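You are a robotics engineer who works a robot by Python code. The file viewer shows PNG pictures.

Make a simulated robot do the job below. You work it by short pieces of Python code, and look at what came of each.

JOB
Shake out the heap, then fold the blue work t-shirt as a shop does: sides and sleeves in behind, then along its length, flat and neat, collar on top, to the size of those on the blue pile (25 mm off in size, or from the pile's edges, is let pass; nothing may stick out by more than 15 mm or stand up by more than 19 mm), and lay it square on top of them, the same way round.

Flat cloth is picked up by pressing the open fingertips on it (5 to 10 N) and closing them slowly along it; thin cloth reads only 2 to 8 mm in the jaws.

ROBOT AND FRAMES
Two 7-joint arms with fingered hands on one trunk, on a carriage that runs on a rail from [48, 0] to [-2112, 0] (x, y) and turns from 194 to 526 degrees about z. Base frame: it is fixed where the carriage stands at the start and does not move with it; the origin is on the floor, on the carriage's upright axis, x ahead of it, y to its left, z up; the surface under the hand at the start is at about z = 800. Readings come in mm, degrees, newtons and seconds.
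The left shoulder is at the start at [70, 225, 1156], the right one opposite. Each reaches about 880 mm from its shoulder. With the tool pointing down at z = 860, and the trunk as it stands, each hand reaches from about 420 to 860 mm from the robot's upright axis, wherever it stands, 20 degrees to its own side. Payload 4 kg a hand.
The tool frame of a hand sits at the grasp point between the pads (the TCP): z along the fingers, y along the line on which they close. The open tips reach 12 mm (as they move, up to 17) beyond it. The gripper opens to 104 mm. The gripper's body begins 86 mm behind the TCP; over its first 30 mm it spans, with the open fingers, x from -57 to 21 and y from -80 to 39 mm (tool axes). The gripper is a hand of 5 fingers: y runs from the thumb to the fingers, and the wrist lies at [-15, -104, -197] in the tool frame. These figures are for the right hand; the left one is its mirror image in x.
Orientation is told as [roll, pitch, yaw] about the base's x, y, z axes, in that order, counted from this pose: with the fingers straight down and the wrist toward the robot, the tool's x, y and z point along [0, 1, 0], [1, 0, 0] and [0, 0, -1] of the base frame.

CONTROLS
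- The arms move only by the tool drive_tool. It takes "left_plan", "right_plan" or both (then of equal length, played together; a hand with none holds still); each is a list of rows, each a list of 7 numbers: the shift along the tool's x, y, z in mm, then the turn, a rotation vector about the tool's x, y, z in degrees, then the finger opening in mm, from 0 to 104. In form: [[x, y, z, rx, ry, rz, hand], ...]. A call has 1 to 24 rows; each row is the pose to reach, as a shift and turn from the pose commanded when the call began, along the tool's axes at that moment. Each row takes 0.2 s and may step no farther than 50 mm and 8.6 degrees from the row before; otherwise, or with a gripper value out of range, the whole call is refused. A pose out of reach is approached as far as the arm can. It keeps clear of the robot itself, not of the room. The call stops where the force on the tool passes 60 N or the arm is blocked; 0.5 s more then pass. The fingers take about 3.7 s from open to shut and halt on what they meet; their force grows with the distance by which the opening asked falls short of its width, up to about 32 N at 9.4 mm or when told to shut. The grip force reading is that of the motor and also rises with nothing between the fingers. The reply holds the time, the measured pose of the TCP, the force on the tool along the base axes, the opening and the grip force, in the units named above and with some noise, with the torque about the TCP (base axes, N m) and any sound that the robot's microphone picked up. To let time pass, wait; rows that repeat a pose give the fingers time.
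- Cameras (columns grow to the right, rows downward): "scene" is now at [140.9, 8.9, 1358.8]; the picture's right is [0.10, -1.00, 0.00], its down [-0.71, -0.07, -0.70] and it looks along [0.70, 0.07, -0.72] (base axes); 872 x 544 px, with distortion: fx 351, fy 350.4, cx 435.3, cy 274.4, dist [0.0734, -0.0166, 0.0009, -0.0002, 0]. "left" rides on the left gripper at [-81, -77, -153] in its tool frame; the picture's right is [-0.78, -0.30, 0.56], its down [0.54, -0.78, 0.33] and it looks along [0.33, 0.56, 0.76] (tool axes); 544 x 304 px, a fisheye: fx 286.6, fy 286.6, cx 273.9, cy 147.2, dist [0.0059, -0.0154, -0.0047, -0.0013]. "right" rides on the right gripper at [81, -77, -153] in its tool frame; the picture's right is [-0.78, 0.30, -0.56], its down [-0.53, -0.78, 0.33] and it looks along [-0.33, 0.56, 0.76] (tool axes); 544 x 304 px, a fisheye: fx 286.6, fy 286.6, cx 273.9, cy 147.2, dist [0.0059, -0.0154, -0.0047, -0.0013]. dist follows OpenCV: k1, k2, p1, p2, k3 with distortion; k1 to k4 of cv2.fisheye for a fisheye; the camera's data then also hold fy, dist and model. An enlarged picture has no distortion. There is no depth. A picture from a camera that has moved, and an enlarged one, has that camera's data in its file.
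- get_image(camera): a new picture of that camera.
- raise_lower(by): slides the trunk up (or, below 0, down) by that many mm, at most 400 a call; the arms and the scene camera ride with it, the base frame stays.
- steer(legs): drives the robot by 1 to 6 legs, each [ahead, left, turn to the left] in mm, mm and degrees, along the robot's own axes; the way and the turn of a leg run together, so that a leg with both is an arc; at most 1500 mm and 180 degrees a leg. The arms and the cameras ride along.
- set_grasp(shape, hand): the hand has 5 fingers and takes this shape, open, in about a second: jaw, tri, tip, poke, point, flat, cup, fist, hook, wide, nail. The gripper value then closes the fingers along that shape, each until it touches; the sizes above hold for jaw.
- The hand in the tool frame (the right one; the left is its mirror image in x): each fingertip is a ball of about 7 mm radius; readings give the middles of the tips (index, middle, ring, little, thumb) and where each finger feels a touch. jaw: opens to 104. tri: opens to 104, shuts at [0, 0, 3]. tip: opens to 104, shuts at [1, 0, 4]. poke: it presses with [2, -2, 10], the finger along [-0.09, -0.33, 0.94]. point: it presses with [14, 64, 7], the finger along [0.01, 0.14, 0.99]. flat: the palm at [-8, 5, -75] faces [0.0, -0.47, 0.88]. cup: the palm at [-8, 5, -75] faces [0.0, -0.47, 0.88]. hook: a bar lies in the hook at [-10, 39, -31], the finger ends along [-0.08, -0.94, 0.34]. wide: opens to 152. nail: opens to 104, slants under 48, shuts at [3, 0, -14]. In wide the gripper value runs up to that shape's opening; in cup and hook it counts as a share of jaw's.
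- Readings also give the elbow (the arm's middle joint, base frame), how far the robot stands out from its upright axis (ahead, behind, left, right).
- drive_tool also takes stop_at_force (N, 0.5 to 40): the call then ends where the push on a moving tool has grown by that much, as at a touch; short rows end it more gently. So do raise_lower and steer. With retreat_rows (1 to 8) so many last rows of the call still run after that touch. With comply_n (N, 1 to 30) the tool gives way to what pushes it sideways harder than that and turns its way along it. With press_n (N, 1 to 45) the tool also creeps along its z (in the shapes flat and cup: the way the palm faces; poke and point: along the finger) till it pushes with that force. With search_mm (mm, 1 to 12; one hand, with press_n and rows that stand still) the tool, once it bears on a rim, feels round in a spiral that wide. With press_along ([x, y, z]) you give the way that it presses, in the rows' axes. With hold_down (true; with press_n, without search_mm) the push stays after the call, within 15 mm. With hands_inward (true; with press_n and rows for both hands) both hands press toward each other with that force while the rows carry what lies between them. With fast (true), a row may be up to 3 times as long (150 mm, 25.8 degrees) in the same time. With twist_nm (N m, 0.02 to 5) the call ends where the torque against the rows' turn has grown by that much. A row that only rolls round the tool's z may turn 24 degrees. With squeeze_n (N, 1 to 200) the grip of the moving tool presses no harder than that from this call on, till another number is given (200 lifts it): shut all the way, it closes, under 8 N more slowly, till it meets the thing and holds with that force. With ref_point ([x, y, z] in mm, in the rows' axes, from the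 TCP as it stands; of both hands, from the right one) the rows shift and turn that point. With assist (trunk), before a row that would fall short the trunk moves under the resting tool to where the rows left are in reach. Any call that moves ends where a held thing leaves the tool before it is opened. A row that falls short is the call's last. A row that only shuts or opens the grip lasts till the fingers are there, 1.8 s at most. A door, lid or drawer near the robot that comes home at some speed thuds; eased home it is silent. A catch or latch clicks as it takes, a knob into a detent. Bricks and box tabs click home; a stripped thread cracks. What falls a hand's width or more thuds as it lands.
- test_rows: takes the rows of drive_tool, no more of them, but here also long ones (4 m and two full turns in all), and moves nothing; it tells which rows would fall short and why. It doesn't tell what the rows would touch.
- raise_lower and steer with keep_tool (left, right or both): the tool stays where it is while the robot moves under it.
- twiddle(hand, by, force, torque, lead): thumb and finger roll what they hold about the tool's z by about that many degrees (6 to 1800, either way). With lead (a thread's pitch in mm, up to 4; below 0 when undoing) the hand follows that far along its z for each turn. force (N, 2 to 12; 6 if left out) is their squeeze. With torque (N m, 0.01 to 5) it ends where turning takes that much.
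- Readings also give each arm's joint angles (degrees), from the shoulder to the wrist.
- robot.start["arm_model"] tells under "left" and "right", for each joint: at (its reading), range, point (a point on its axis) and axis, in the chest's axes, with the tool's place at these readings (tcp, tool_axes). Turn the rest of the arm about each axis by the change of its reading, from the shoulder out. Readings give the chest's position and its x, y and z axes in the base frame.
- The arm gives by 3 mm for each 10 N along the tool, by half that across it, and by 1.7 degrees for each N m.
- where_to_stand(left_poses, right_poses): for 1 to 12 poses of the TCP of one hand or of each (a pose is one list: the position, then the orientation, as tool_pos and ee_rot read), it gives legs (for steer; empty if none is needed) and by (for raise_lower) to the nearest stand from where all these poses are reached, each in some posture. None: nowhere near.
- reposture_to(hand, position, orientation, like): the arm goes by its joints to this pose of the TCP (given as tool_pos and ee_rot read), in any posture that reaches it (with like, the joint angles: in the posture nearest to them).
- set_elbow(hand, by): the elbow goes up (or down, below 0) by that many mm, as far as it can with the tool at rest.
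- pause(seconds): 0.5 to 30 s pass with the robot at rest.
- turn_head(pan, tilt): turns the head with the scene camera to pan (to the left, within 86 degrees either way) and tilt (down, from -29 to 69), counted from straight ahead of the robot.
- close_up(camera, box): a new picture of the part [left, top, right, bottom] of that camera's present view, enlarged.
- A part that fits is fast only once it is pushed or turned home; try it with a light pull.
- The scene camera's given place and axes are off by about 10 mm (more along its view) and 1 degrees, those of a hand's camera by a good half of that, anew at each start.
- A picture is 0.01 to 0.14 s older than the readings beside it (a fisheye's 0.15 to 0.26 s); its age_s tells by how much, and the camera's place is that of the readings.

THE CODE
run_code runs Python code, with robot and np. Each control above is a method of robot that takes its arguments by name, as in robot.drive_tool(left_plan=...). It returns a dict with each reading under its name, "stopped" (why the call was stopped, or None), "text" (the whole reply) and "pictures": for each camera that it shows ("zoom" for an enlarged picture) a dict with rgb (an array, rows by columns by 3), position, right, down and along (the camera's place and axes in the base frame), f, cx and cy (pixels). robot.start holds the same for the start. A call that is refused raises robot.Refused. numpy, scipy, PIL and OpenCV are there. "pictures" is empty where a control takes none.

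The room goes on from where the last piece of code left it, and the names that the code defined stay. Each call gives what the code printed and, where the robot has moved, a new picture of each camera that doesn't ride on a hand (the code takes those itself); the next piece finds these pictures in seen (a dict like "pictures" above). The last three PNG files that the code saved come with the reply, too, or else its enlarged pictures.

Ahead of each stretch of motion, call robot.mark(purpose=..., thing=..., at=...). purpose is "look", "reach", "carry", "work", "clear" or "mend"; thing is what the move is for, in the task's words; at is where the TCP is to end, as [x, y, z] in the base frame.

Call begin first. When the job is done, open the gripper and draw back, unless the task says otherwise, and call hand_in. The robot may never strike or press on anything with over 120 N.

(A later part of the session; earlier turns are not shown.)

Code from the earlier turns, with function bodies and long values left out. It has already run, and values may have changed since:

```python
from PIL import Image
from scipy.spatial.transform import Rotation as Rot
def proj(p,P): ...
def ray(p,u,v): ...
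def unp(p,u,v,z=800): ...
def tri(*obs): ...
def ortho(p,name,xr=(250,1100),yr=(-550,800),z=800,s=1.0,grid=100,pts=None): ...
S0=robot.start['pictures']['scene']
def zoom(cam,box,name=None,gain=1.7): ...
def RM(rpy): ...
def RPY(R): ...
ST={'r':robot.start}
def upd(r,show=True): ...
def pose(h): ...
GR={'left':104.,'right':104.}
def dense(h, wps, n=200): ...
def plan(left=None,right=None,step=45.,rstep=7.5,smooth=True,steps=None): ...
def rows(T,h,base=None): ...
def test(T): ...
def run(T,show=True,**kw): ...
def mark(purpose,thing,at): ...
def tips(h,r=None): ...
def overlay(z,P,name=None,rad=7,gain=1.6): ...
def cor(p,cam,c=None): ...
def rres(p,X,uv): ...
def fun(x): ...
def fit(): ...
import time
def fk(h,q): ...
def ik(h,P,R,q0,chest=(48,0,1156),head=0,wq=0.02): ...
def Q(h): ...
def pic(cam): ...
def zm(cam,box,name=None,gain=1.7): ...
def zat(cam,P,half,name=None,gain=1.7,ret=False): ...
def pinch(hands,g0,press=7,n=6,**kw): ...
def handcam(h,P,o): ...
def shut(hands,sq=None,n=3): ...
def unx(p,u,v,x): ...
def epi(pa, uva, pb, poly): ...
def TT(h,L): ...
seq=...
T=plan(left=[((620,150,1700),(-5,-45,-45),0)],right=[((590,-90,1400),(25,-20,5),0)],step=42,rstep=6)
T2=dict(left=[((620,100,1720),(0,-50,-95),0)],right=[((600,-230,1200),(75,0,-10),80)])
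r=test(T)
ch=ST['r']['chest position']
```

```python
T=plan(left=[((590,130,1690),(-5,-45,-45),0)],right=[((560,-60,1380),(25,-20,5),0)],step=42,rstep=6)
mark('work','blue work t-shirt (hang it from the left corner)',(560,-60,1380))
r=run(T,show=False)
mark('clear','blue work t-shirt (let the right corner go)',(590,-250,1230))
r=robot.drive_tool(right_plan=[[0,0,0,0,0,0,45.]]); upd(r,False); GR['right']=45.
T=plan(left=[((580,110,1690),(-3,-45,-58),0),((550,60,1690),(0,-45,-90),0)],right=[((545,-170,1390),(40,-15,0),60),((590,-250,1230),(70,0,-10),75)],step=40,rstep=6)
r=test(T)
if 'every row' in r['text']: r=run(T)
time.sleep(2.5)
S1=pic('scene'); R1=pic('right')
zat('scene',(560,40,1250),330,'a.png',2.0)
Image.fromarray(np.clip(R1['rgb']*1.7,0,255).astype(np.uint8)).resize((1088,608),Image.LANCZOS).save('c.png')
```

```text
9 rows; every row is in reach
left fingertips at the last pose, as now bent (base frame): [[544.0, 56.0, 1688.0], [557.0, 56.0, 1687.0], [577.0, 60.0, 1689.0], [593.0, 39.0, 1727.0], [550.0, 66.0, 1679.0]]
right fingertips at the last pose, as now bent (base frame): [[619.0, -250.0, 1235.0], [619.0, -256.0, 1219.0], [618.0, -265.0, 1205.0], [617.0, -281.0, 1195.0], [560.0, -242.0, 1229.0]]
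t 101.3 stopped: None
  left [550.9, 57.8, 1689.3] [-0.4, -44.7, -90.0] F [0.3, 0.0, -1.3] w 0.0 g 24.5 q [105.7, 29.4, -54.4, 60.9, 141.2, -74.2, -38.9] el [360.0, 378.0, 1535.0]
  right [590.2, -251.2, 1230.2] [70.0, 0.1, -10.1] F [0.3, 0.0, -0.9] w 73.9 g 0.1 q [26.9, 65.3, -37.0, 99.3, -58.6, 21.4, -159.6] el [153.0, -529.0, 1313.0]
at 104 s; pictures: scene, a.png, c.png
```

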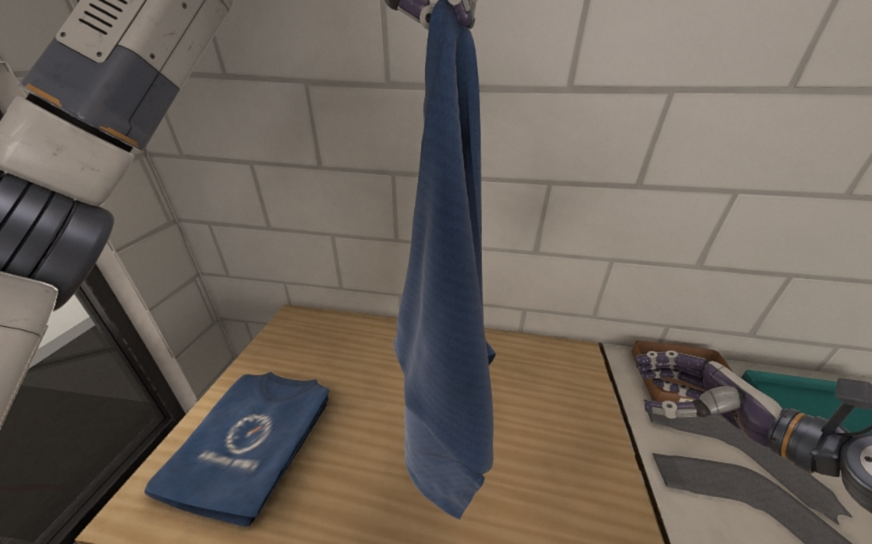

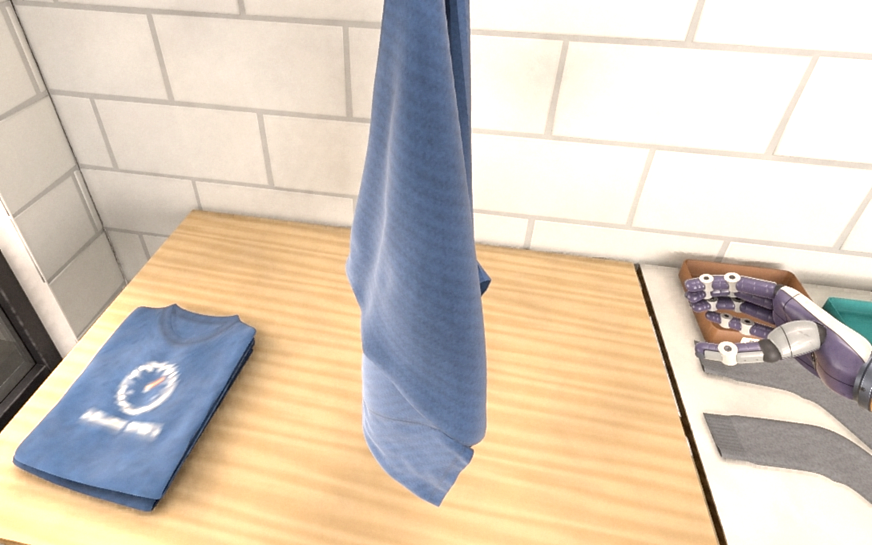

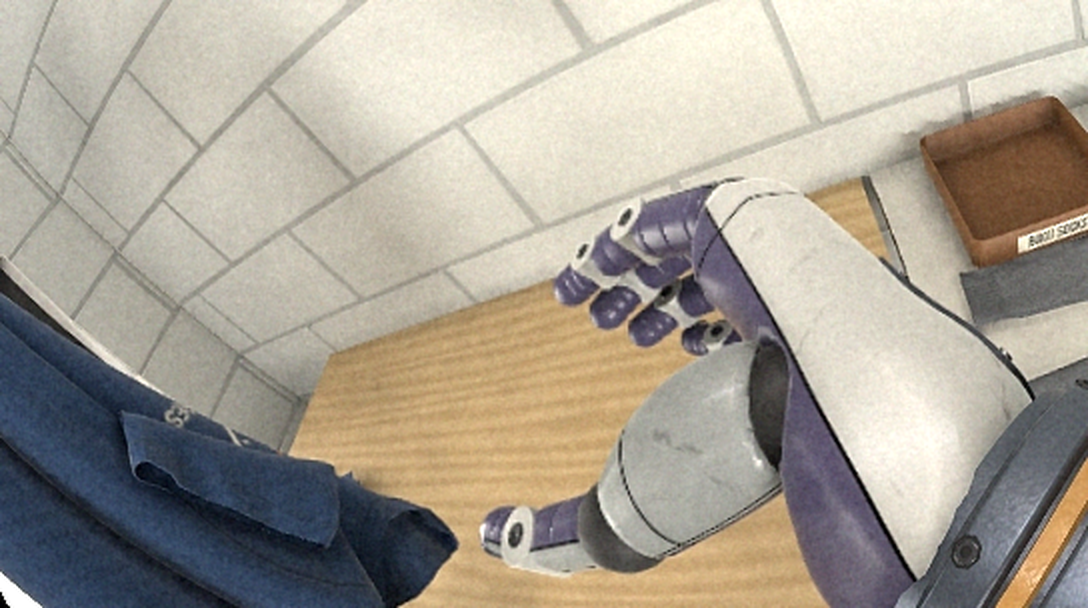

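```python
Zr=zm('right',[40,165,200,304],'a.png',2.4)
Zs=zm('scene',[460,315,530,395],'b.png',2.4)
print(tri((S1,494,355),(R1,67,238)),tri((S1,494,355),(R1,166,272)))
```

```text
(array([ 549.81,  -11.91, 1280.23]), [2.7, 2.7]) (array([ 595.71,  -28.74, 1181.35]), [41.5, 41.5])
at 104 s; pictures: a.png, b.png
```

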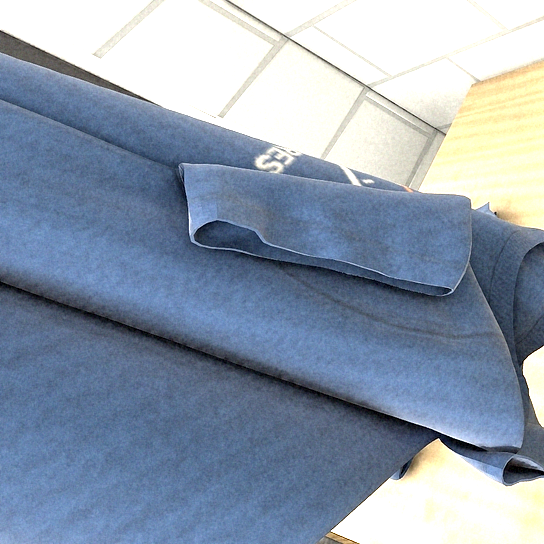

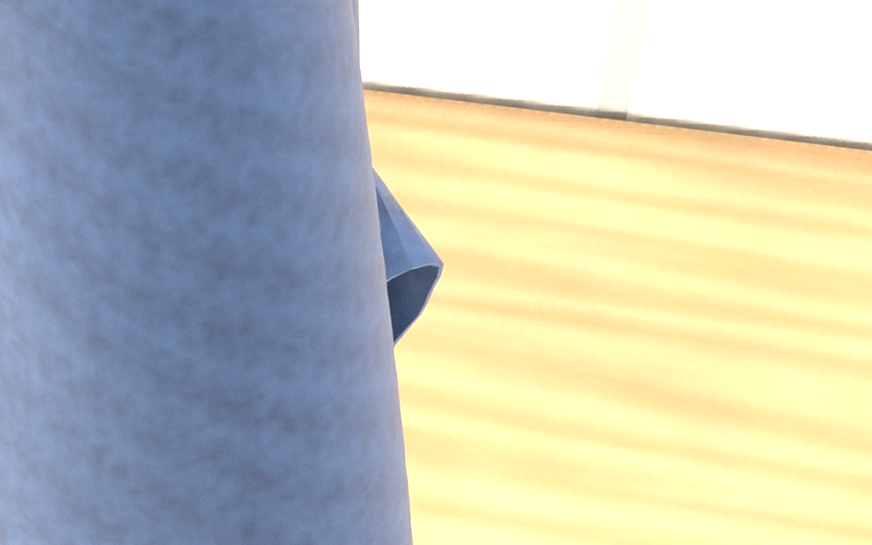

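```python
U,e=tri((Zs,442,265),(Zr,191,240)); print(U,e)
o,d=ray(Zr,452,293)
for t in range(380,520,20): X=o+d*t; print(X.round(),np.linalg.norm(X-U).round())
Zr_a=Zr
T=plan(right=[((545,-115,1150),(85,0,-15),60)],step=35)
mark('reach','blue work t-shirt (cuff)',(555,10,1165))
r=run(T)
Zr=zat('right',(555,10,1200),110,'a.png',2.4)
```

```text
[ 550.4   -14.44 1281.86] [3.4, 3.4]
[ 564.  -36. 1153.] 131.0
[ 567.  -19. 1142.] 141.0
[ 571.   -3. 1131.] 152.0
[ 574.   14. 1121.] 165.0
[ 578.   30. 1110.] 180.0
[ 581.   47. 1099.] 195.0
[ 585.   63. 1088.] 211.0
t 105.6 stopped: None
  left [550.3, 58.2, 1689.3] [-0.3, -44.7, -89.9] F [0.4, 0.2, -1.3] w 0.0 g 23.9 q [105.6, 29.4, -54.4, 61.0, 141.2, -74.1, -38.9] el [360.0, 378.0, 1535.0]
  right [545.2, -114.2, 1150.2] [85.0, -0.3, -15.2] F [0.2, 0.5, -1.1] w 60.2 g 0.1 q [5.0, 38.7, -27.9, 104.4, -77.1, 7.6, -160.3] el [111.0, -430.0, 1173.0]
at 106 s; pictures: scene, a.png
```

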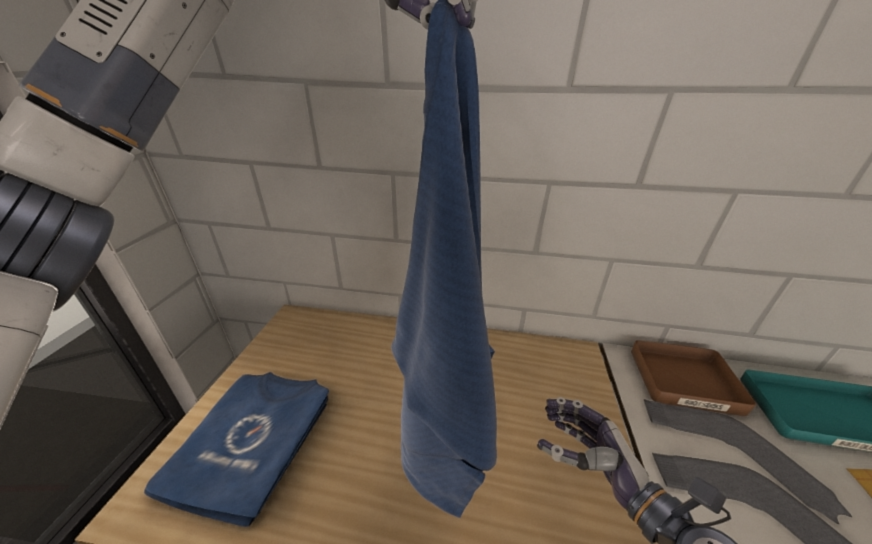

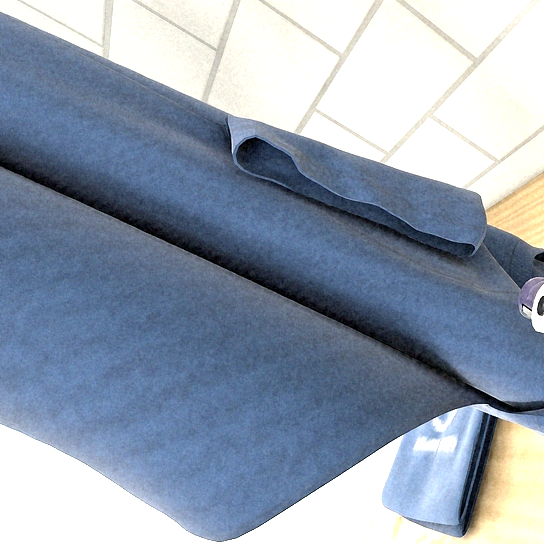

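```python
time.sleep(2)
Zr=zat('right',(555,10,1200),110,'a.png',2.4)
for n,a,b in [('under',(191,240),(233,158)),('top',(452,293),(474,255)),('top bend',(470,198),(481,196)),('under bend',(181,165),(228,115)),('mid',(262,242),(305,172))]: print(n,*tri((Zr_a,*a),(Zr,*b)))
Zr2=zat('right',(565,10,1150),55,'b.png',2.4)
```

```text
under [ 549.58  -11.01 1277.65] [1.4, 1.4]
top [ 568.38  -11.75 1138.49] [1.0, 1.0]
top bend [ 637.8    20.99 1133.78] [0.6, 0.6]
under bend [ 580.62    9.21 1297.37] [1.3, 1.3]
mid [ 559.36  -12.48 1250.08] [2.7, 2.7]
at 107 s; pictures: a.png, b.png
```

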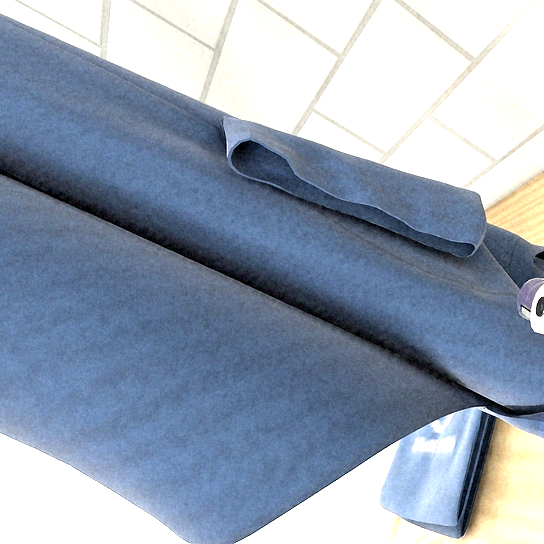

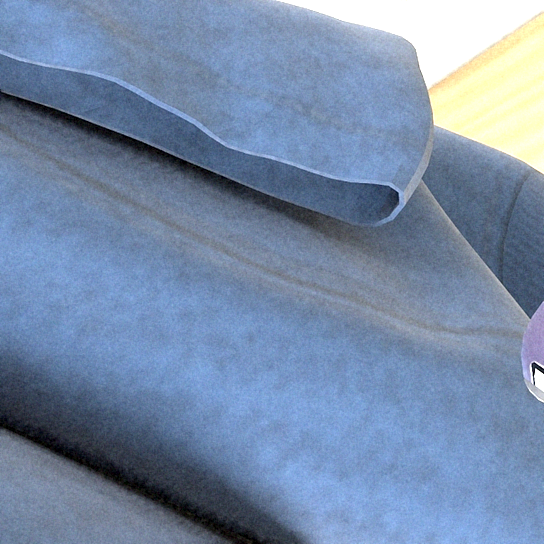

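```python
dz=np.array([np.cos(np.radians(58)),np.sin(np.radians(58)),0]); G=np.array([591,4,1162.])
T=plan(right=[(G-dz*65,(88,0,-32),52),(G,(88,0,-32),52)],steps=[35,20])
r=test(T)
mark('reach','blue work t-shirt (cuff)',G)
r=run(T)
z=zat('right',pose('right')[0],70,'a.png',2.4)
```

```text
7 rows; every row is in reach
right fingertips at the last pose, as now bent (base frame): [[624.0, -12.0, 1167.0], [624.0, -12.0, 1150.0], [622.0, -17.0, 1134.0], [616.0, -28.0, 1120.0], [560.0, 27.0, 1162.0]]
t 108.7 stopped: None
  left [550.9, 58.6, 1689.2] [-0.4, -44.7, -89.9] F [0.2, 0.1, -1.5] w 0.0 g 23.8 q [105.6, 29.5, -54.4, 61.1, 141.2, -74.1, -38.9] el [360.0, 378.0, 1535.0]
  right [590.9, 4.1, 1161.2] [87.8, 0.2, -31.9] F [0.2, 0.8, -0.9] w 52.1 g 0.1 q [42.3, 33.2, -81.8, 101.0, -49.5, -48.2, -168.8] el [271.0, -395.0, 1226.0]
at 109 s; pictures: scene, a.png
```

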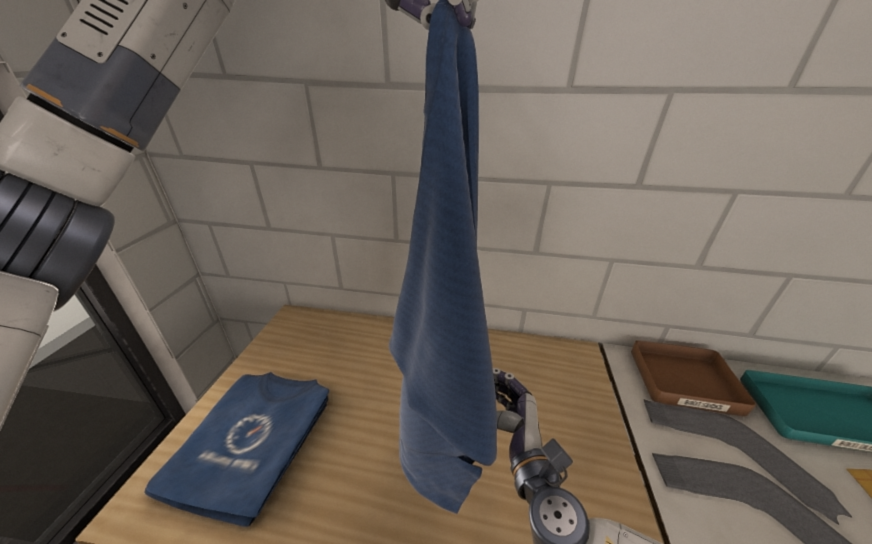

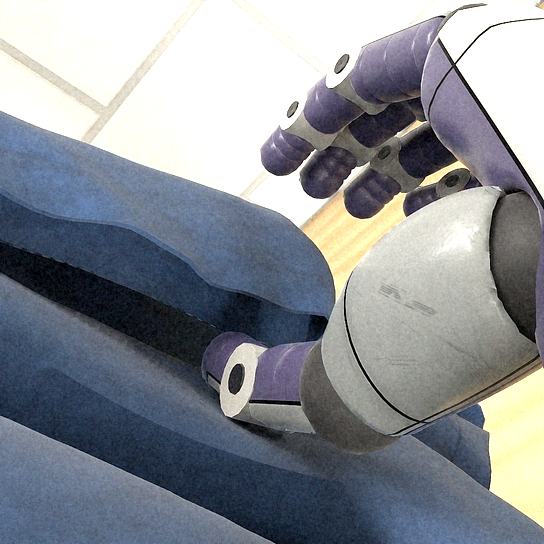

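```python
time.sleep(1.5)
z=zat('right',pose('right')[0],130,'a.png',2.4)
P,R=pose('right')
z1_=zat('right',pose('right')[0],70,'b.png',2.4)
for uv in [(330,315),(325,345)]:
    X=unp(z1_,*uv,1139); print(X.round(),(R.T@(X-P)).round())
```

```text
[ 579.    4. 1139.] [-22. -10.  -6.]
[ 570.    8. 1139.] [-23. -19.  -7.]
at 111 s; pictures: a.png, b.png
```

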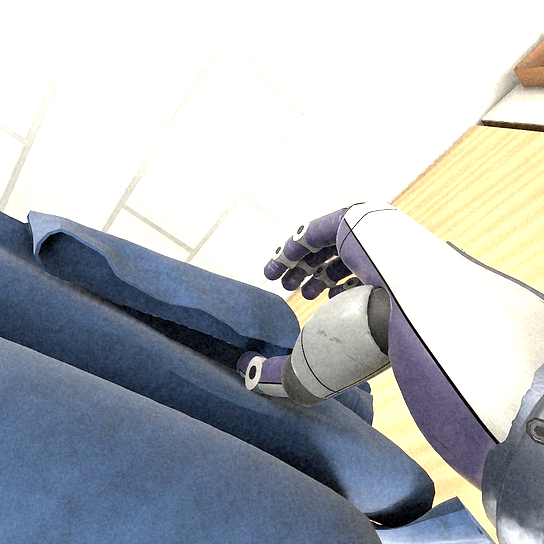

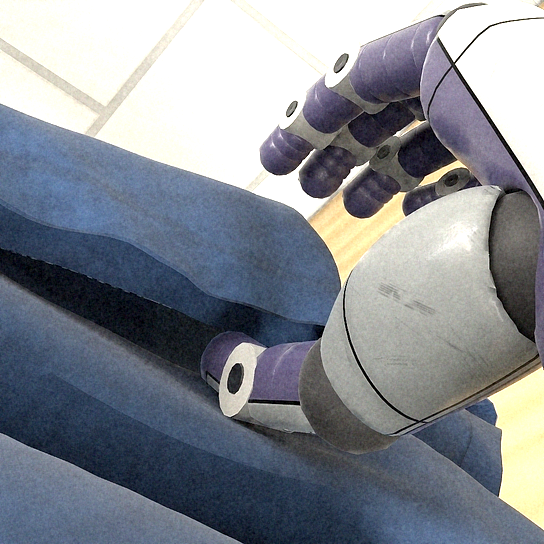

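```python
r=robot.drive_tool(right_plan=[[0,3,7,0,0,0,46.],[0,6,14,0,0,0,38.],[0,6,14,0,0,0,0.],[0,6,14,0,0,0,0.],[0,6,14,0,0,0,0.]],squeeze_n=24); upd(r); GR['right']=0.
print(r['right_fingertips'])
z1_=zat('right',pose('right')[0],60,'b.png',2.4)
```

```text
t 112.8 stopped: None
  left [550.7, 57.9, 1689.5] [-0.3, -44.7, -90.0] F [0.2, -0.4, -1.3] w 0.0 g 23.9 q [105.7, 29.3, -54.4, 60.9, 141.2, -74.1, -38.9] el [360.0, 377.0, 1535.0]
  right [602.7, 12.8, 1160.8] [87.8, 0.2, -31.9] F [-0.3, 0.6, -0.9] w 10.9 g 24.0 q [46.1, 31.4, -85.4, 98.3, -48.4, -49.3, -166.4] el [288.0, -385.0, 1235.0]
[[5.4, 13.1, 4.3], [-11.3, 10.0, 1.8], [-27.0, 9.3, 0.4], [-43.2, 10.5, -11.8], [2.6, 0.1, -1.9]]
at 113 s; pictures: scene, b.png
```

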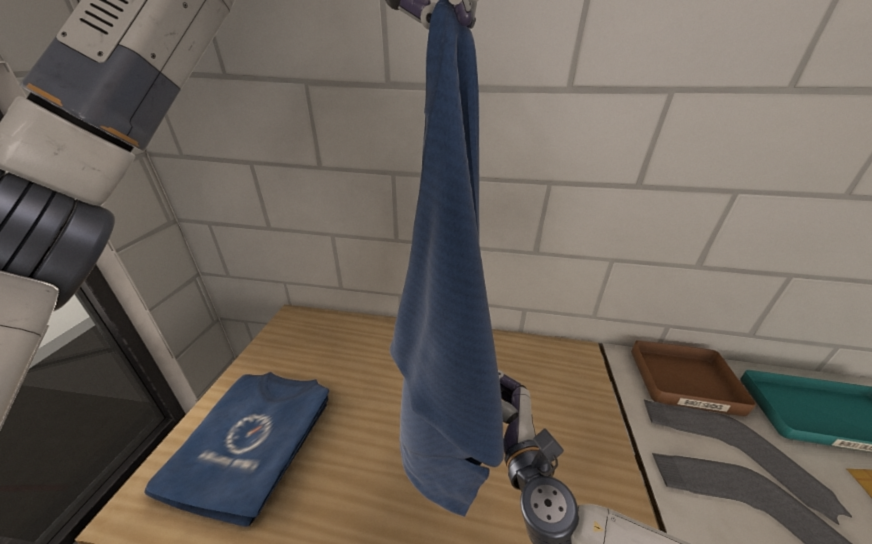

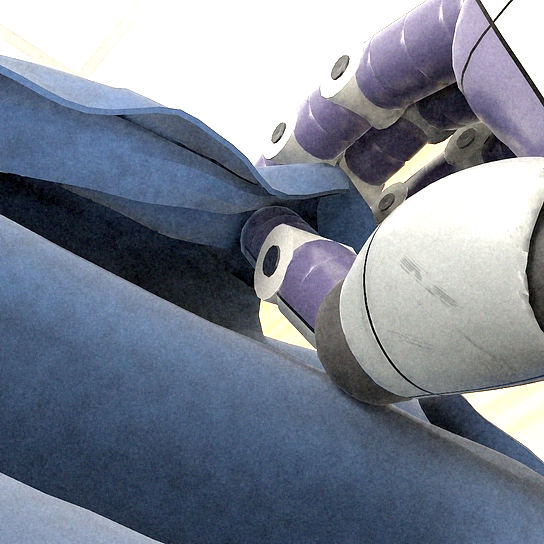

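```python
T=plan(left=[((555,120,1660),(0,-45,-90),0),((560,200,1580),(0,-45,-90),0),((560,255,1490),(0,-45,-88),0)],
       right=[((610,-60,1250),(72,-5,-25),0),((590,-180,1420),(40,-18,-8),0),((560,-240,1615),(5,-30,10),0)],steps=[28,36,36],rstep=6)
r=test(T)
if 'every row' in r['text']:
    mark('work','blue work t-shirt (hang it by one side)',(560,-240,1615))
    r=run(T); print(r['right_fingertips'])
    time.sleep(2.5)
    zat('scene',(560,0,1280),350,'a.png',2.0)
    zat('right',pose('right')[0],70,'b.png',2.4)
```

```text
17 rows; right hand would fall short: row 9, 10, 11, 12, 13, 14, 15, 16, 17 (row 9: joint 3, 7 at its end (1 is at the shoulder); short by 34.0 mm and 6.0 degrees; another posture of the arm reaches the last pose; with assist the robot looks for a place from which the rows are in reach)
left fingertips at the last pose, as now bent (base frame): [[553.0, 253.0, 1489.0], [566.0, 253.0, 1488.0], [586.0, 259.0, 1490.0], [602.0, 238.0, 1528.0], [559.0, 263.0, 1480.0]]
right fingertips at the last pose, as now bent (base frame): [[570.0, -231.0, 1618.0], [571.0, -248.0, 1616.0], [570.0, -266.0, 1616.0], [570.0, -283.0, 1626.0], [558.0, -238.0, 1616.0]]
at 113 s; pictures: scene
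```

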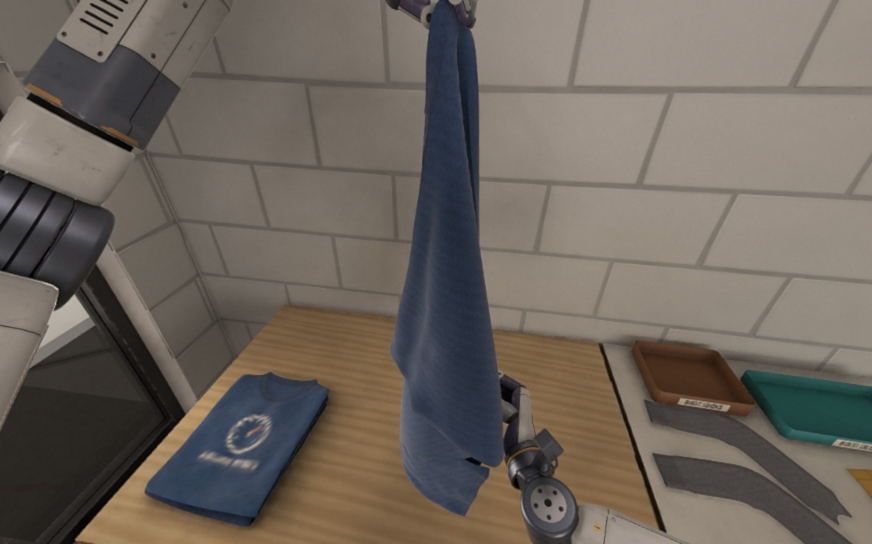

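```python
LW=[((555,110,1670),(0,-45,-90),0),((560,190,1590),(0,-45,-90),0),((560,255,1490),(0,-45,-88),0)]
cands=[[((600,-80,1230),(80,0,0),0),((580,-180,1420),(45,-15,10),0),((560,-240,1615),(5,-30,10),0)],
[((600,-80,1230),(70,10,-20),0),((580,-180,1420),(35,0,0),0),((560,-240,1615),(5,-30,10),0)],
[((600,-80,1230),(60,5,0),0),((580,-180,1420),(25,-10,10),0),((560,-240,1615),(5,-30,10),0)],
[((600,-80,1230),(75,-25,0),0),((580,-180,1420),(30,-40,25),0),((560,-240,1615),(5,-30,10),0)]]
for c in cands:
    T=plan(left=LW,right=c,steps=[28,36,36],rstep=6)
    idx=np.unique(np.linspace(0,len(T['left'])-1,min(len(T['left']),24)).round().astype(int))
    print(robot.test_rows(**{h+'_plan':rows([T[h][i] for i in idx],h) for h in T})['text'].split('\n')[0])
    q=Q('right')
    for p,o,g in T['right']: q,e,er,pp=ik('right',p,o,q,ST['r']['chest position'])
    print(q.round(),e.round())
```

```text
every row is in reach
[ 114.   59.  -65.  105. -103.   74. -140.] 0.0
right hand would fall short: row 9, 10, 11, 12, 13, 14, 15, 16, 17, 18, 19, 20 (row 9: joint 3, 7 at its end (1 is at the shoulder); short by 22.0 mm and 4.0 degrees; another posture of the arm reaches the last pose; with assist the robot looks for a place from which the rows are in reach)
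[ 159.   57. -124.  105.  -87.   50. -137.] 0.0
every row is in reach
[ 169.   52. -138.  105.  -80.   41. -139.] 0.0
right hand would fall short: row 16, 17, 18, 19, 20, 21 (row 16: joint 3, 5 at its end (1 is at the shoulder); short by 25.0 mm and 5.0 degrees; another posture of the arm reaches the last pose; with assist the robot looks for a place from which the rows are in reach)
[ 158.   57. -123.  105.  -87.   50. -137.] 0.0
at 113 s; pictures: scene
```

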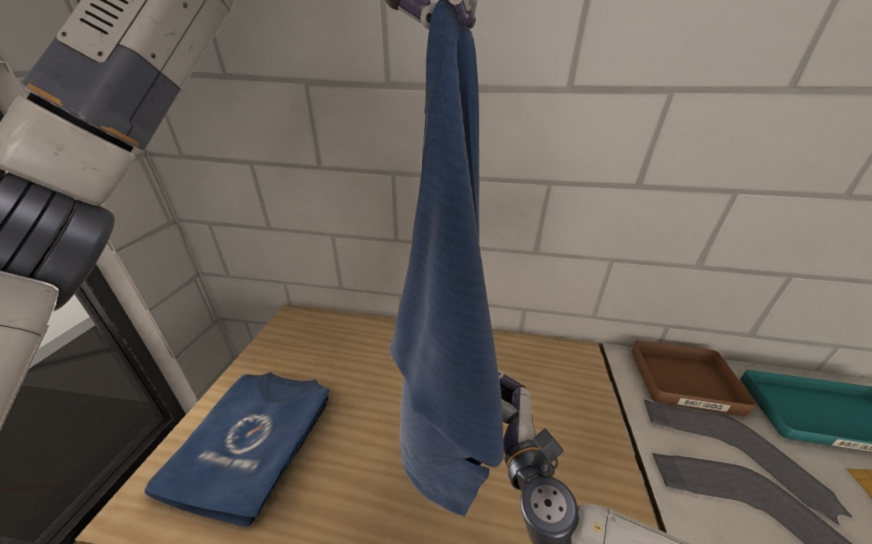

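```python
T=plan(left=LW,right=cands[0],steps=[28,36,36],rstep=6)
print([int(np.linalg.norm(a[0]-b[0])) for a,b in zip(T['left'],T['right'])])
mark('work','blue work t-shirt (hang it by one side)',(560,-240,1615))
r=run(T); print(r['right_fingertips'])
time.sleep(2.5)
zat('scene',(560,0,1280),350,'a.png',2.0)
zat('right',pose('right')[0],70,'b.png',2.4)
```

```text
[521, 510, 500, 492, 486, 476, 457, 437, 421, 410, 404, 403, 405, 408, 412, 421, 433, 448, 466, 487, 510]
t 118.8 stopped: None
  left [558.1, 257.9, 1490.4] [0.0, -44.7, -87.9] F [0.0, -0.6, -0.2] w 0.0 g 23.7 q [76.3, 53.0, -43.2, 69.7, 145.5, -86.0, -59.4] el [283.0, 488.0, 1406.0]
  right [559.5, -240.2, 1614.9] [5.3, -30.0, 10.1] F [-0.1, 0.6, -1.5] w 3.1 g 23.7 q [101.3, 54.9, -48.2, 105.5, -108.7, 82.2, -142.3] el [271.0, -495.0, 1497.0]
[[5.9, 11.7, 5.0], [-11.3, 3.9, 1.9], [-27.0, 3.0, -0.5], [-42.5, 4.4, -11.9], [3.9, -0.3, -0.7]]
at 121 s; pictures: scene, a.png, b.png
```

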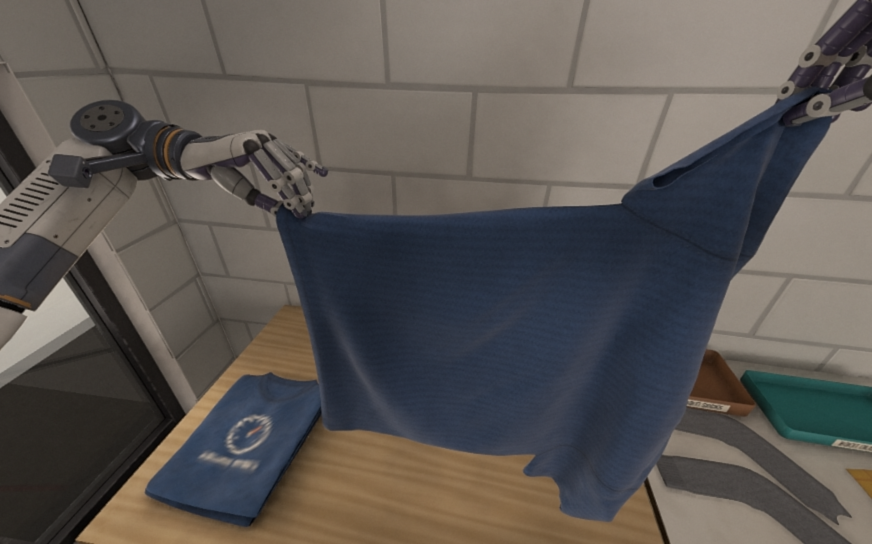

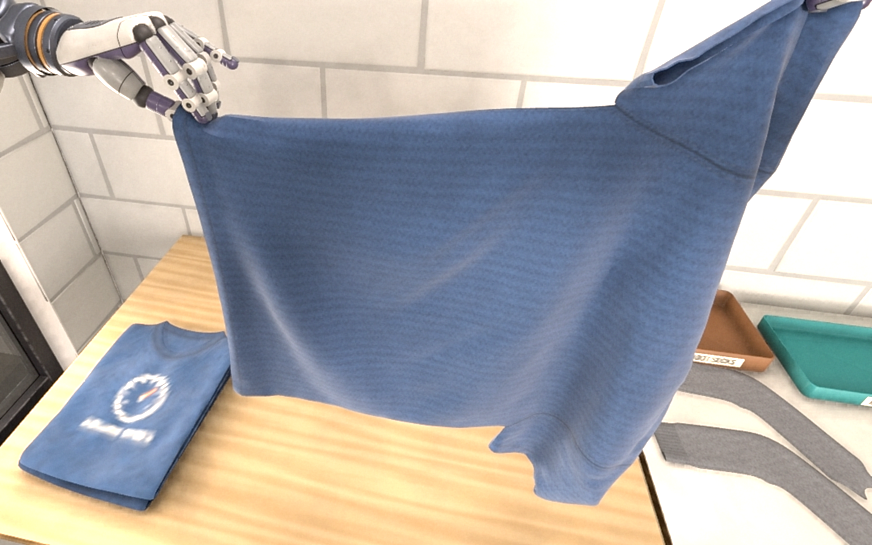

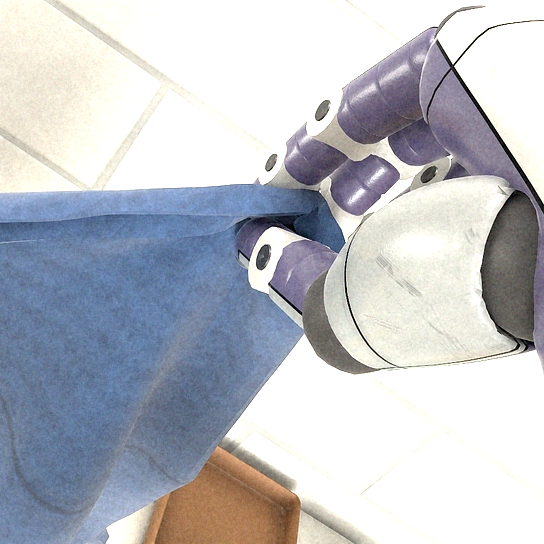

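```python
S1=pic('scene'); R1=pic('right'); L1=pic('left')
for n,uv in dict(hemtop=(277,208),hembot=(326,430),pit=(622,203),pitbot=(536,455),cuff1=(524,471),cuff2=(562,513),cuff3=(612,520),shtip=(750,258),shtipbot=(635,487),mid=(450,211),midb=(430,444)).items(): print(n,[unx(S1,*uv,x).round() for x in (540,560,580)])
Image.fromarray(np.clip(np.vstack([L1['rgb'],R1['rgb']])*1.7,0,255).astype(np.uint8)).resize((1088,1216),Image.LANCZOS).save('c.png')
Zr=zm('right',[60,170,260,304],'a.png',2.2)
Zs=zm('scene',[240,150,360,260],'b.png',2.4)
```

```text
hemtop [array([ 540.,  276., 1499.]), array([ 560.,  289., 1490.]), array([ 580.,  303., 1481.])]
hembot [array([ 540.,  287., 1040.]), array([ 560.,  302., 1007.]), array([580., 316., 973.])]
pit [array([ 540., -116., 1536.]), array([ 560., -123., 1528.]), array([ 580., -130., 1521.])]
pitbot [array([ 540., -104., 1072.]), array([ 560., -110., 1040.]), array([ 580., -117., 1008.])]
cuff1 [array([ 540.,  -91., 1017.]), array([560., -97., 983.]), array([ 580., -102.,  948.])]
cuff2 [array([ 540., -178.,  902.]), array([ 560., -188.,  861.]), array([ 580., -199.,  819.])]
cuff3 [array([ 540., -265.,  915.]), array([ 560., -280.,  874.]), array([ 580., -295.,  834.])]
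shtip [array([ 540., -251., 1484.]), array([ 560., -265., 1474.]), array([ 580., -279., 1464.])]
shtipbot [array([ 540., -271., 1035.]), array([ 560., -287., 1001.]), array([ 580., -302.,  966.])]
mid [array([ 540.,   61., 1514.]), array([ 560.,   63., 1505.]), array([ 580.,   66., 1497.])]
midb [array([ 540.,   83., 1049.]), array([ 560.,   86., 1016.]), array([580.,  90., 982.])]
at 121 s; pictures: c.png, a.png, b.png
```

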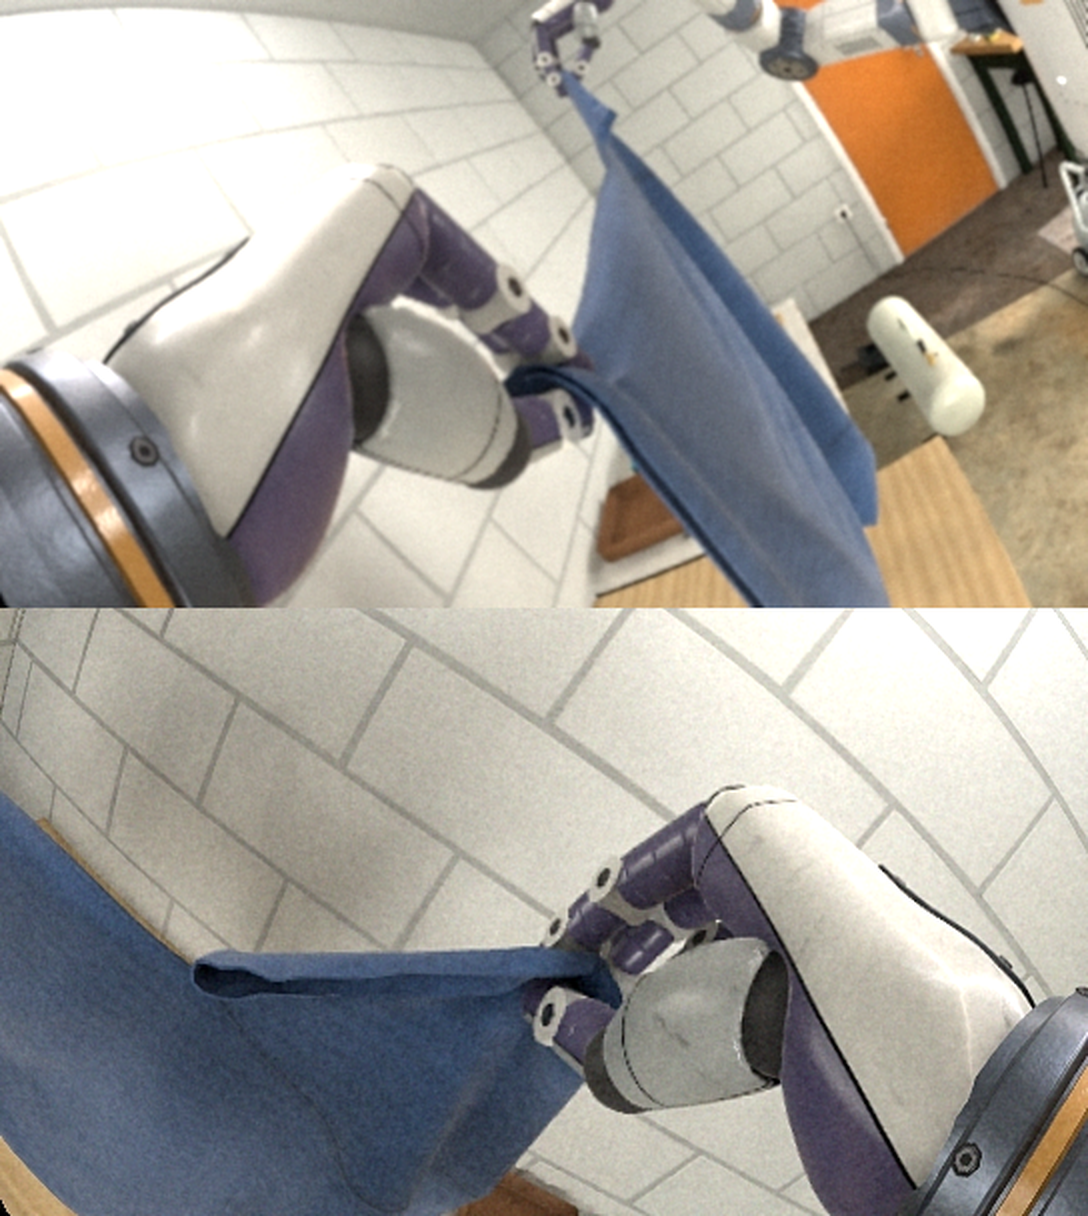

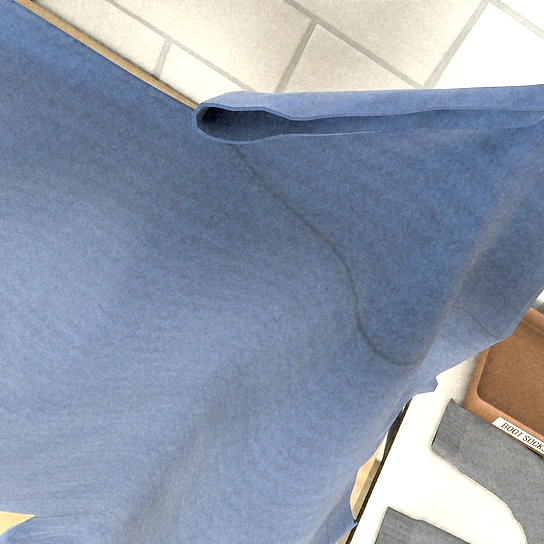

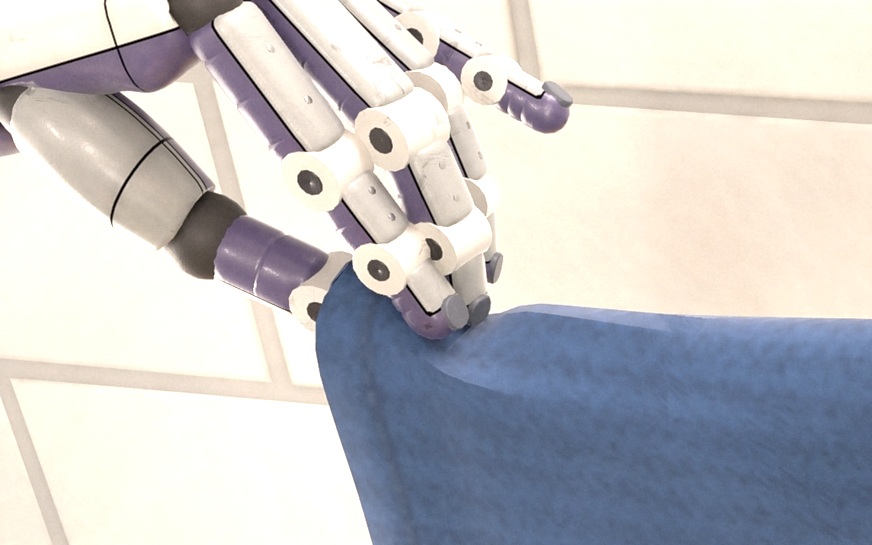

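```python
print('black table corner',tri((cor(S0,'scene'),165,407),(cor(seen['scene'],'scene'),232,465)) if False else '')
def chk(seq):
    q={h:Q(h) for h in('left','right')}; prev={h:pose(h) for h in q}; pc=np.array(ST['r']['chest position'],float); ph=ST['r']['robot x, y, heading'][2]
    for (ch,hd,L,Rr) in seq:
        out=''
        for h,w in(('left',L),('right',Rr)):
            if w is None: continue
            P=np.array(w[0],float); R=RM(w[1]) if np.ndim(w[1])==1 else w[1]; rv=Rot.from_matrix(prev[h][1].T@R).as_rotvec(); em=0
            for s in(.25,.5,.75,1):
                q[h],e,er,pp=ik(h,prev[h][0]*(1-s)+P*s,prev[h][1]@Rot.from_rotvec(rv*s).as_matrix(),q[h],pc*(1-s)+np.array(ch)*s,ph*(1-s)+hd*s); em=max(em,e+er)
            prev[h]=(P,R); out+=f" {h[0]} q{q[h].round().astype(int).tolist()} e{em:.0f} el{pp[3].round().astype(int).tolist()} wr{pp[5].round().astype(int).tolist()}"
        pc=np.array(ch,float); ph=hd; print(out)
chk([((-230,0,1441),0,((328,258,1490),(0,-45,-88)),((330,-240,1615),(5,-30,10))),
     ((-230,0,1441),0,((250,325,1400),(0,-40,-88)),((250,-178,1490),(5,-25,10))),
     ((-230,0,1141),0,((250,325,1100),(0,-40,-88)),((250,-178,1190),(5,-25,10))),
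     ((-230,0,1141),0,((270,325,880),(0,-35,-85)),((270,-178,965),(0,-20,5))),
     ((-230,0,1141),0,((470,325,870),(0,-35,-65)),((555,-178,905),(0,-20,5))),
     ((48,0,1141),0,((748,325,870),(0,-35,-65)),((833,-178,905),(0,-20,5))),
     ((48,0,1141),0,((850,325,865),(0,-35,-35)),((925,-178,910),(0,-35,5))),
     ((48,0,1141),0,((790,325,880),(0,-35,-55)),((790,-178,975),(0,-15,5))),
     ((48,0,1141),0,((735,325,830),(0,-25,-65)),((635,-178,830),(0,10,5)))])
```

```text
black table corner 
 l q[76, 53, -43, 69, 146, -86, -59] e0 el[53, 488, 1404] wr[336, 472, 1556] r q[102, 55, -48, 105, -109, 83, -142] e0 el[42, -493, 1496] wr[150, -304, 1732]
 l q[59, 71, -41, 83, 153, -87, -71] e0 el[-49, 543, 1391] wr[258, 532, 1484] r q[93, 60, -51, 133, -113, 85, -120] e0 el[22, -512, 1463] wr[81, -240, 1623]
 l q[59, 71, -41, 83, 153, -87, -71] e0 el[-49, 543, 1091] wr[258, 532, 1184] r q[93, 60, -51, 133, -113, 85, -120] e0 el[22, -512, 1163] wr[81, -240, 1323]
 l q[41, 66, -48, 76, 147, -79, -95] e0 el[-49, 529, 1034] wr[268, 524, 982] r q[67, 60, -71, 139, -152, 79, -107] e0 el[12, -511, 1074] wr[106, -207, 1115]
 l q[64, 37, -53, 27, 136, -77, -95] e0 el[99, 416, 1030] wr[400, 511, 972] r q[72, 32, -74, 72, -145, 46, -131] e0 el[126, -388, 1055] wr[391, -207, 1055]
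 l q[64, 37, -53, 27, 136, -77, -95] e0 el[377, 416, 1030] wr[678, 511, 972] r q[72, 32, -74, 72, -145, 46, -131] e0 el[404, -388, 1055] wr[669, -207, 1055]
 l q[63, 34, -54, 33, 133, -41, -81] e0 el[384, 400, 1020] wr[696, 451, 967] r q[71, 20, -70, 46, -162, 23, -126] e0 el[429, -321, 1040] wr[728, -210, 1012]
 l q[66, 35, -53, 27, 135, -67, -91] e0 el[385, 408, 1035] wr[688, 496, 982] r q[78, 36, -72, 83, -136, 60, -134] e0 el[398, -411, 1090] wr[640, -206, 1139]
 l q[63, 40, -58, 35, 130, -71, -91] e0 el[365, 428, 1025] wr[673, 493, 965] r q[69, 43, -78, 98, -126, 72, -128] e0 el[362, -445, 1050] wr[568, -199, 1042]
at 121 s; pictures: none, as the robot has not moved
```

```python
mark('carry','blue work t-shirt (to the table edge)',(260,325,885))
r=upd(robot.steer(legs=[[-230,0,0]]),False); print(r['robot x, y, heading'],r['stopped'])
r=run(plan(left=[((255,325,1330),(0,-40,-88),0)],right=[((255,-176,1422),(3,-25,8),0)],step=40),show=False)
if not r['stopped']:
    r=upd(robot.raise_lower(by=-300),False)
    if not r['stopped']:
        r=run(plan(left=[((262,325,885),(0,-35,-85),0)],right=[((262,-176,975),(0,-20,5),0)],step=40))
print(r['right_fingertips'],r['chest position'])
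mark('look','blue work t-shirt',pose('left')[0])
upd(robot.turn_head(pan=3,tilt=48),False)
R1=pic('right'); L1=pic('left')
Image.fromarray(np.clip(np.vstack([L1['rgb'],R1['rgb']])*1.7,0,255).astype(np.uint8)).resize((1088,1216),Image.LANCZOS).save('c.png')
```

```text
[-237.3, -0.0, 0.1] None
t 132.2 stopped: None
  left [263.5, 325.1, 883.4] [0.1, -34.8, -85.0] F [0.3, -0.7, -0.3] w 0.0 g 23.8 q [40.6, 64.9, -46.4, 75.6, 145.2, -79.1, -94.3] el [-57.0, 527.0, 1032.0]
  right [262.6, -176.7, 973.9] [0.0, -19.7, 5.0] F [-0.2, 0.6, -1.2] w 3.1 g 24.1 q [67.9, 60.1, -70.1, 139.2, -150.5, 79.9, -107.3] el [7.9, -510.0, 1079.0]
[[5.9, 11.7, 5.0], [-11.3, 3.9, 1.9], [-27.0, 3.0, -0.5], [-42.7, 4.7, -12.1], [3.9, -0.3, -0.7]] [-238.0, -0.3, 1143.0]
at 133 s; pictures: scene, c.png
```

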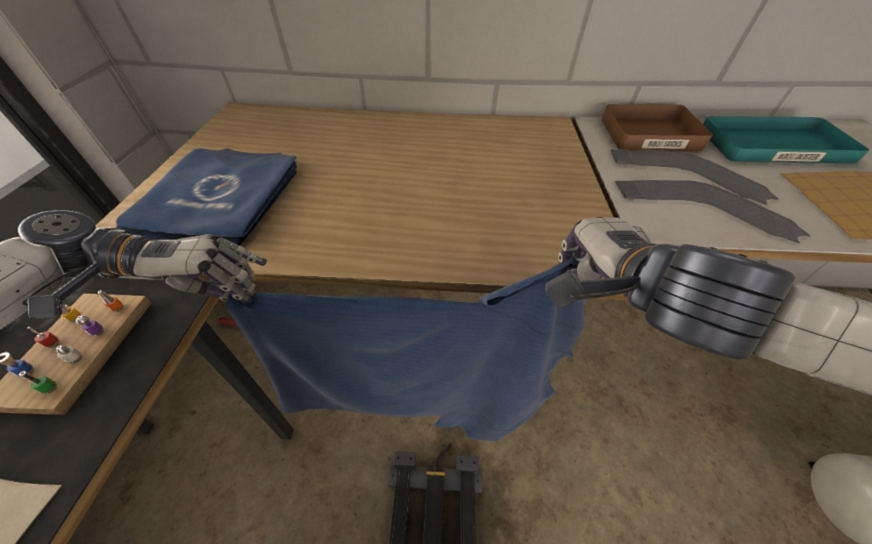

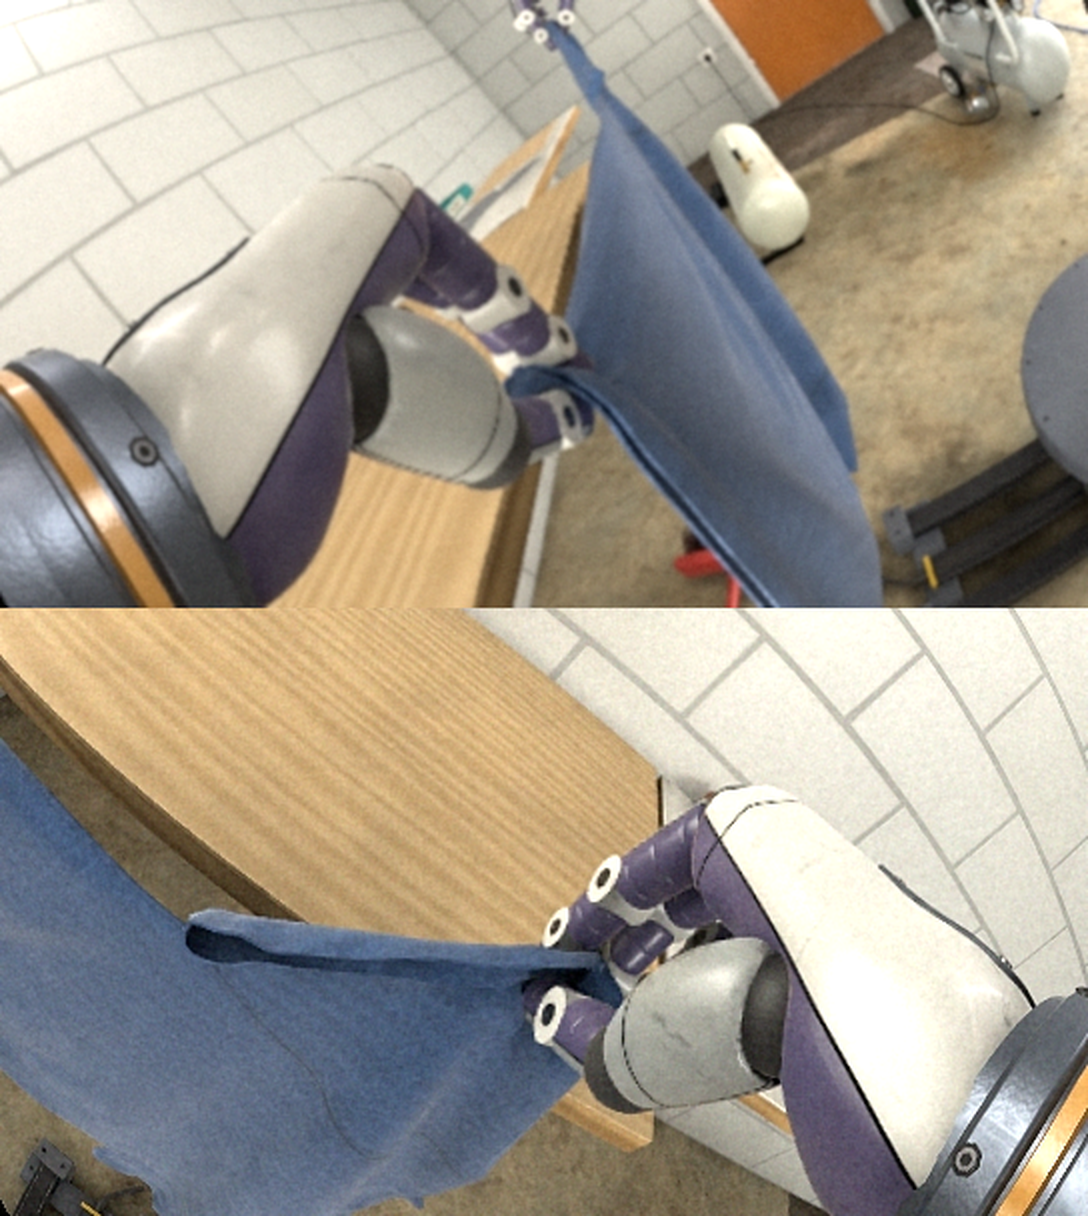

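```python
mark('work','blue work t-shirt (draw it onto the table)',(480,325,865))
T=plan(left=[((375,325,872),(0,-35,-76),0),((435,325,866),(0,-35,-68),0),((475,325,865),(0,-35,-62),0)],
       right=[((385,-176,963),(0,-18,5),0),((505,-176,924),(0,-15,5),0),((556,-176,910),(0,-15,5),0)],step=28)
r=test(T)
if 'every row' in r['text']: r=run(T)
R1=pic('right')
Image.fromarray(np.clip(R1['rgb']*1.7,0,255).astype(np.uint8)).resize((1088,608),Image.LANCZOS).save('c.png')
zat('scene',(420,-150,780),200,'a.png',2.0)
```

```text
12 rows; every row is in reach
left fingertips at the last pose, as now bent (base frame): [[471.0, 318.0, 863.0], [482.0, 325.0, 862.0], [498.0, 338.0, 865.0], [525.0, 321.0, 899.0], [471.0, 332.0, 856.0]]
right fingertips at the last pose, as now bent (base frame): [[567.0, -170.0, 908.0], [560.0, -188.0, 909.0], [560.0, -204.0, 911.0], [559.0, -220.0, 923.0], [554.0, -173.0, 911.0]]
t 136.9 stopped: None
  left [474.0, 324.6, 865.1] [0.0, -34.9, -62.1] F [-0.3, -0.8, -0.3] w 0.0 g 24.3 q [64.3, 34.2, -48.2, 23.4, 131.3, -75.9, -95.4] el [97.0, 404.0, 1029.0]
  right [555.0, -177.1, 910.0] [-0.2, -15.1, 4.9] F [-0.8, 0.6, -0.3] w 3.1 g 24.1 q [74.5, 28.7, -73.5, 65.5, -137.6, 48.8, -138.7] el [131.0, -371.0, 1066.0]
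at 138 s; pictures: scene, c.png, a.png
```

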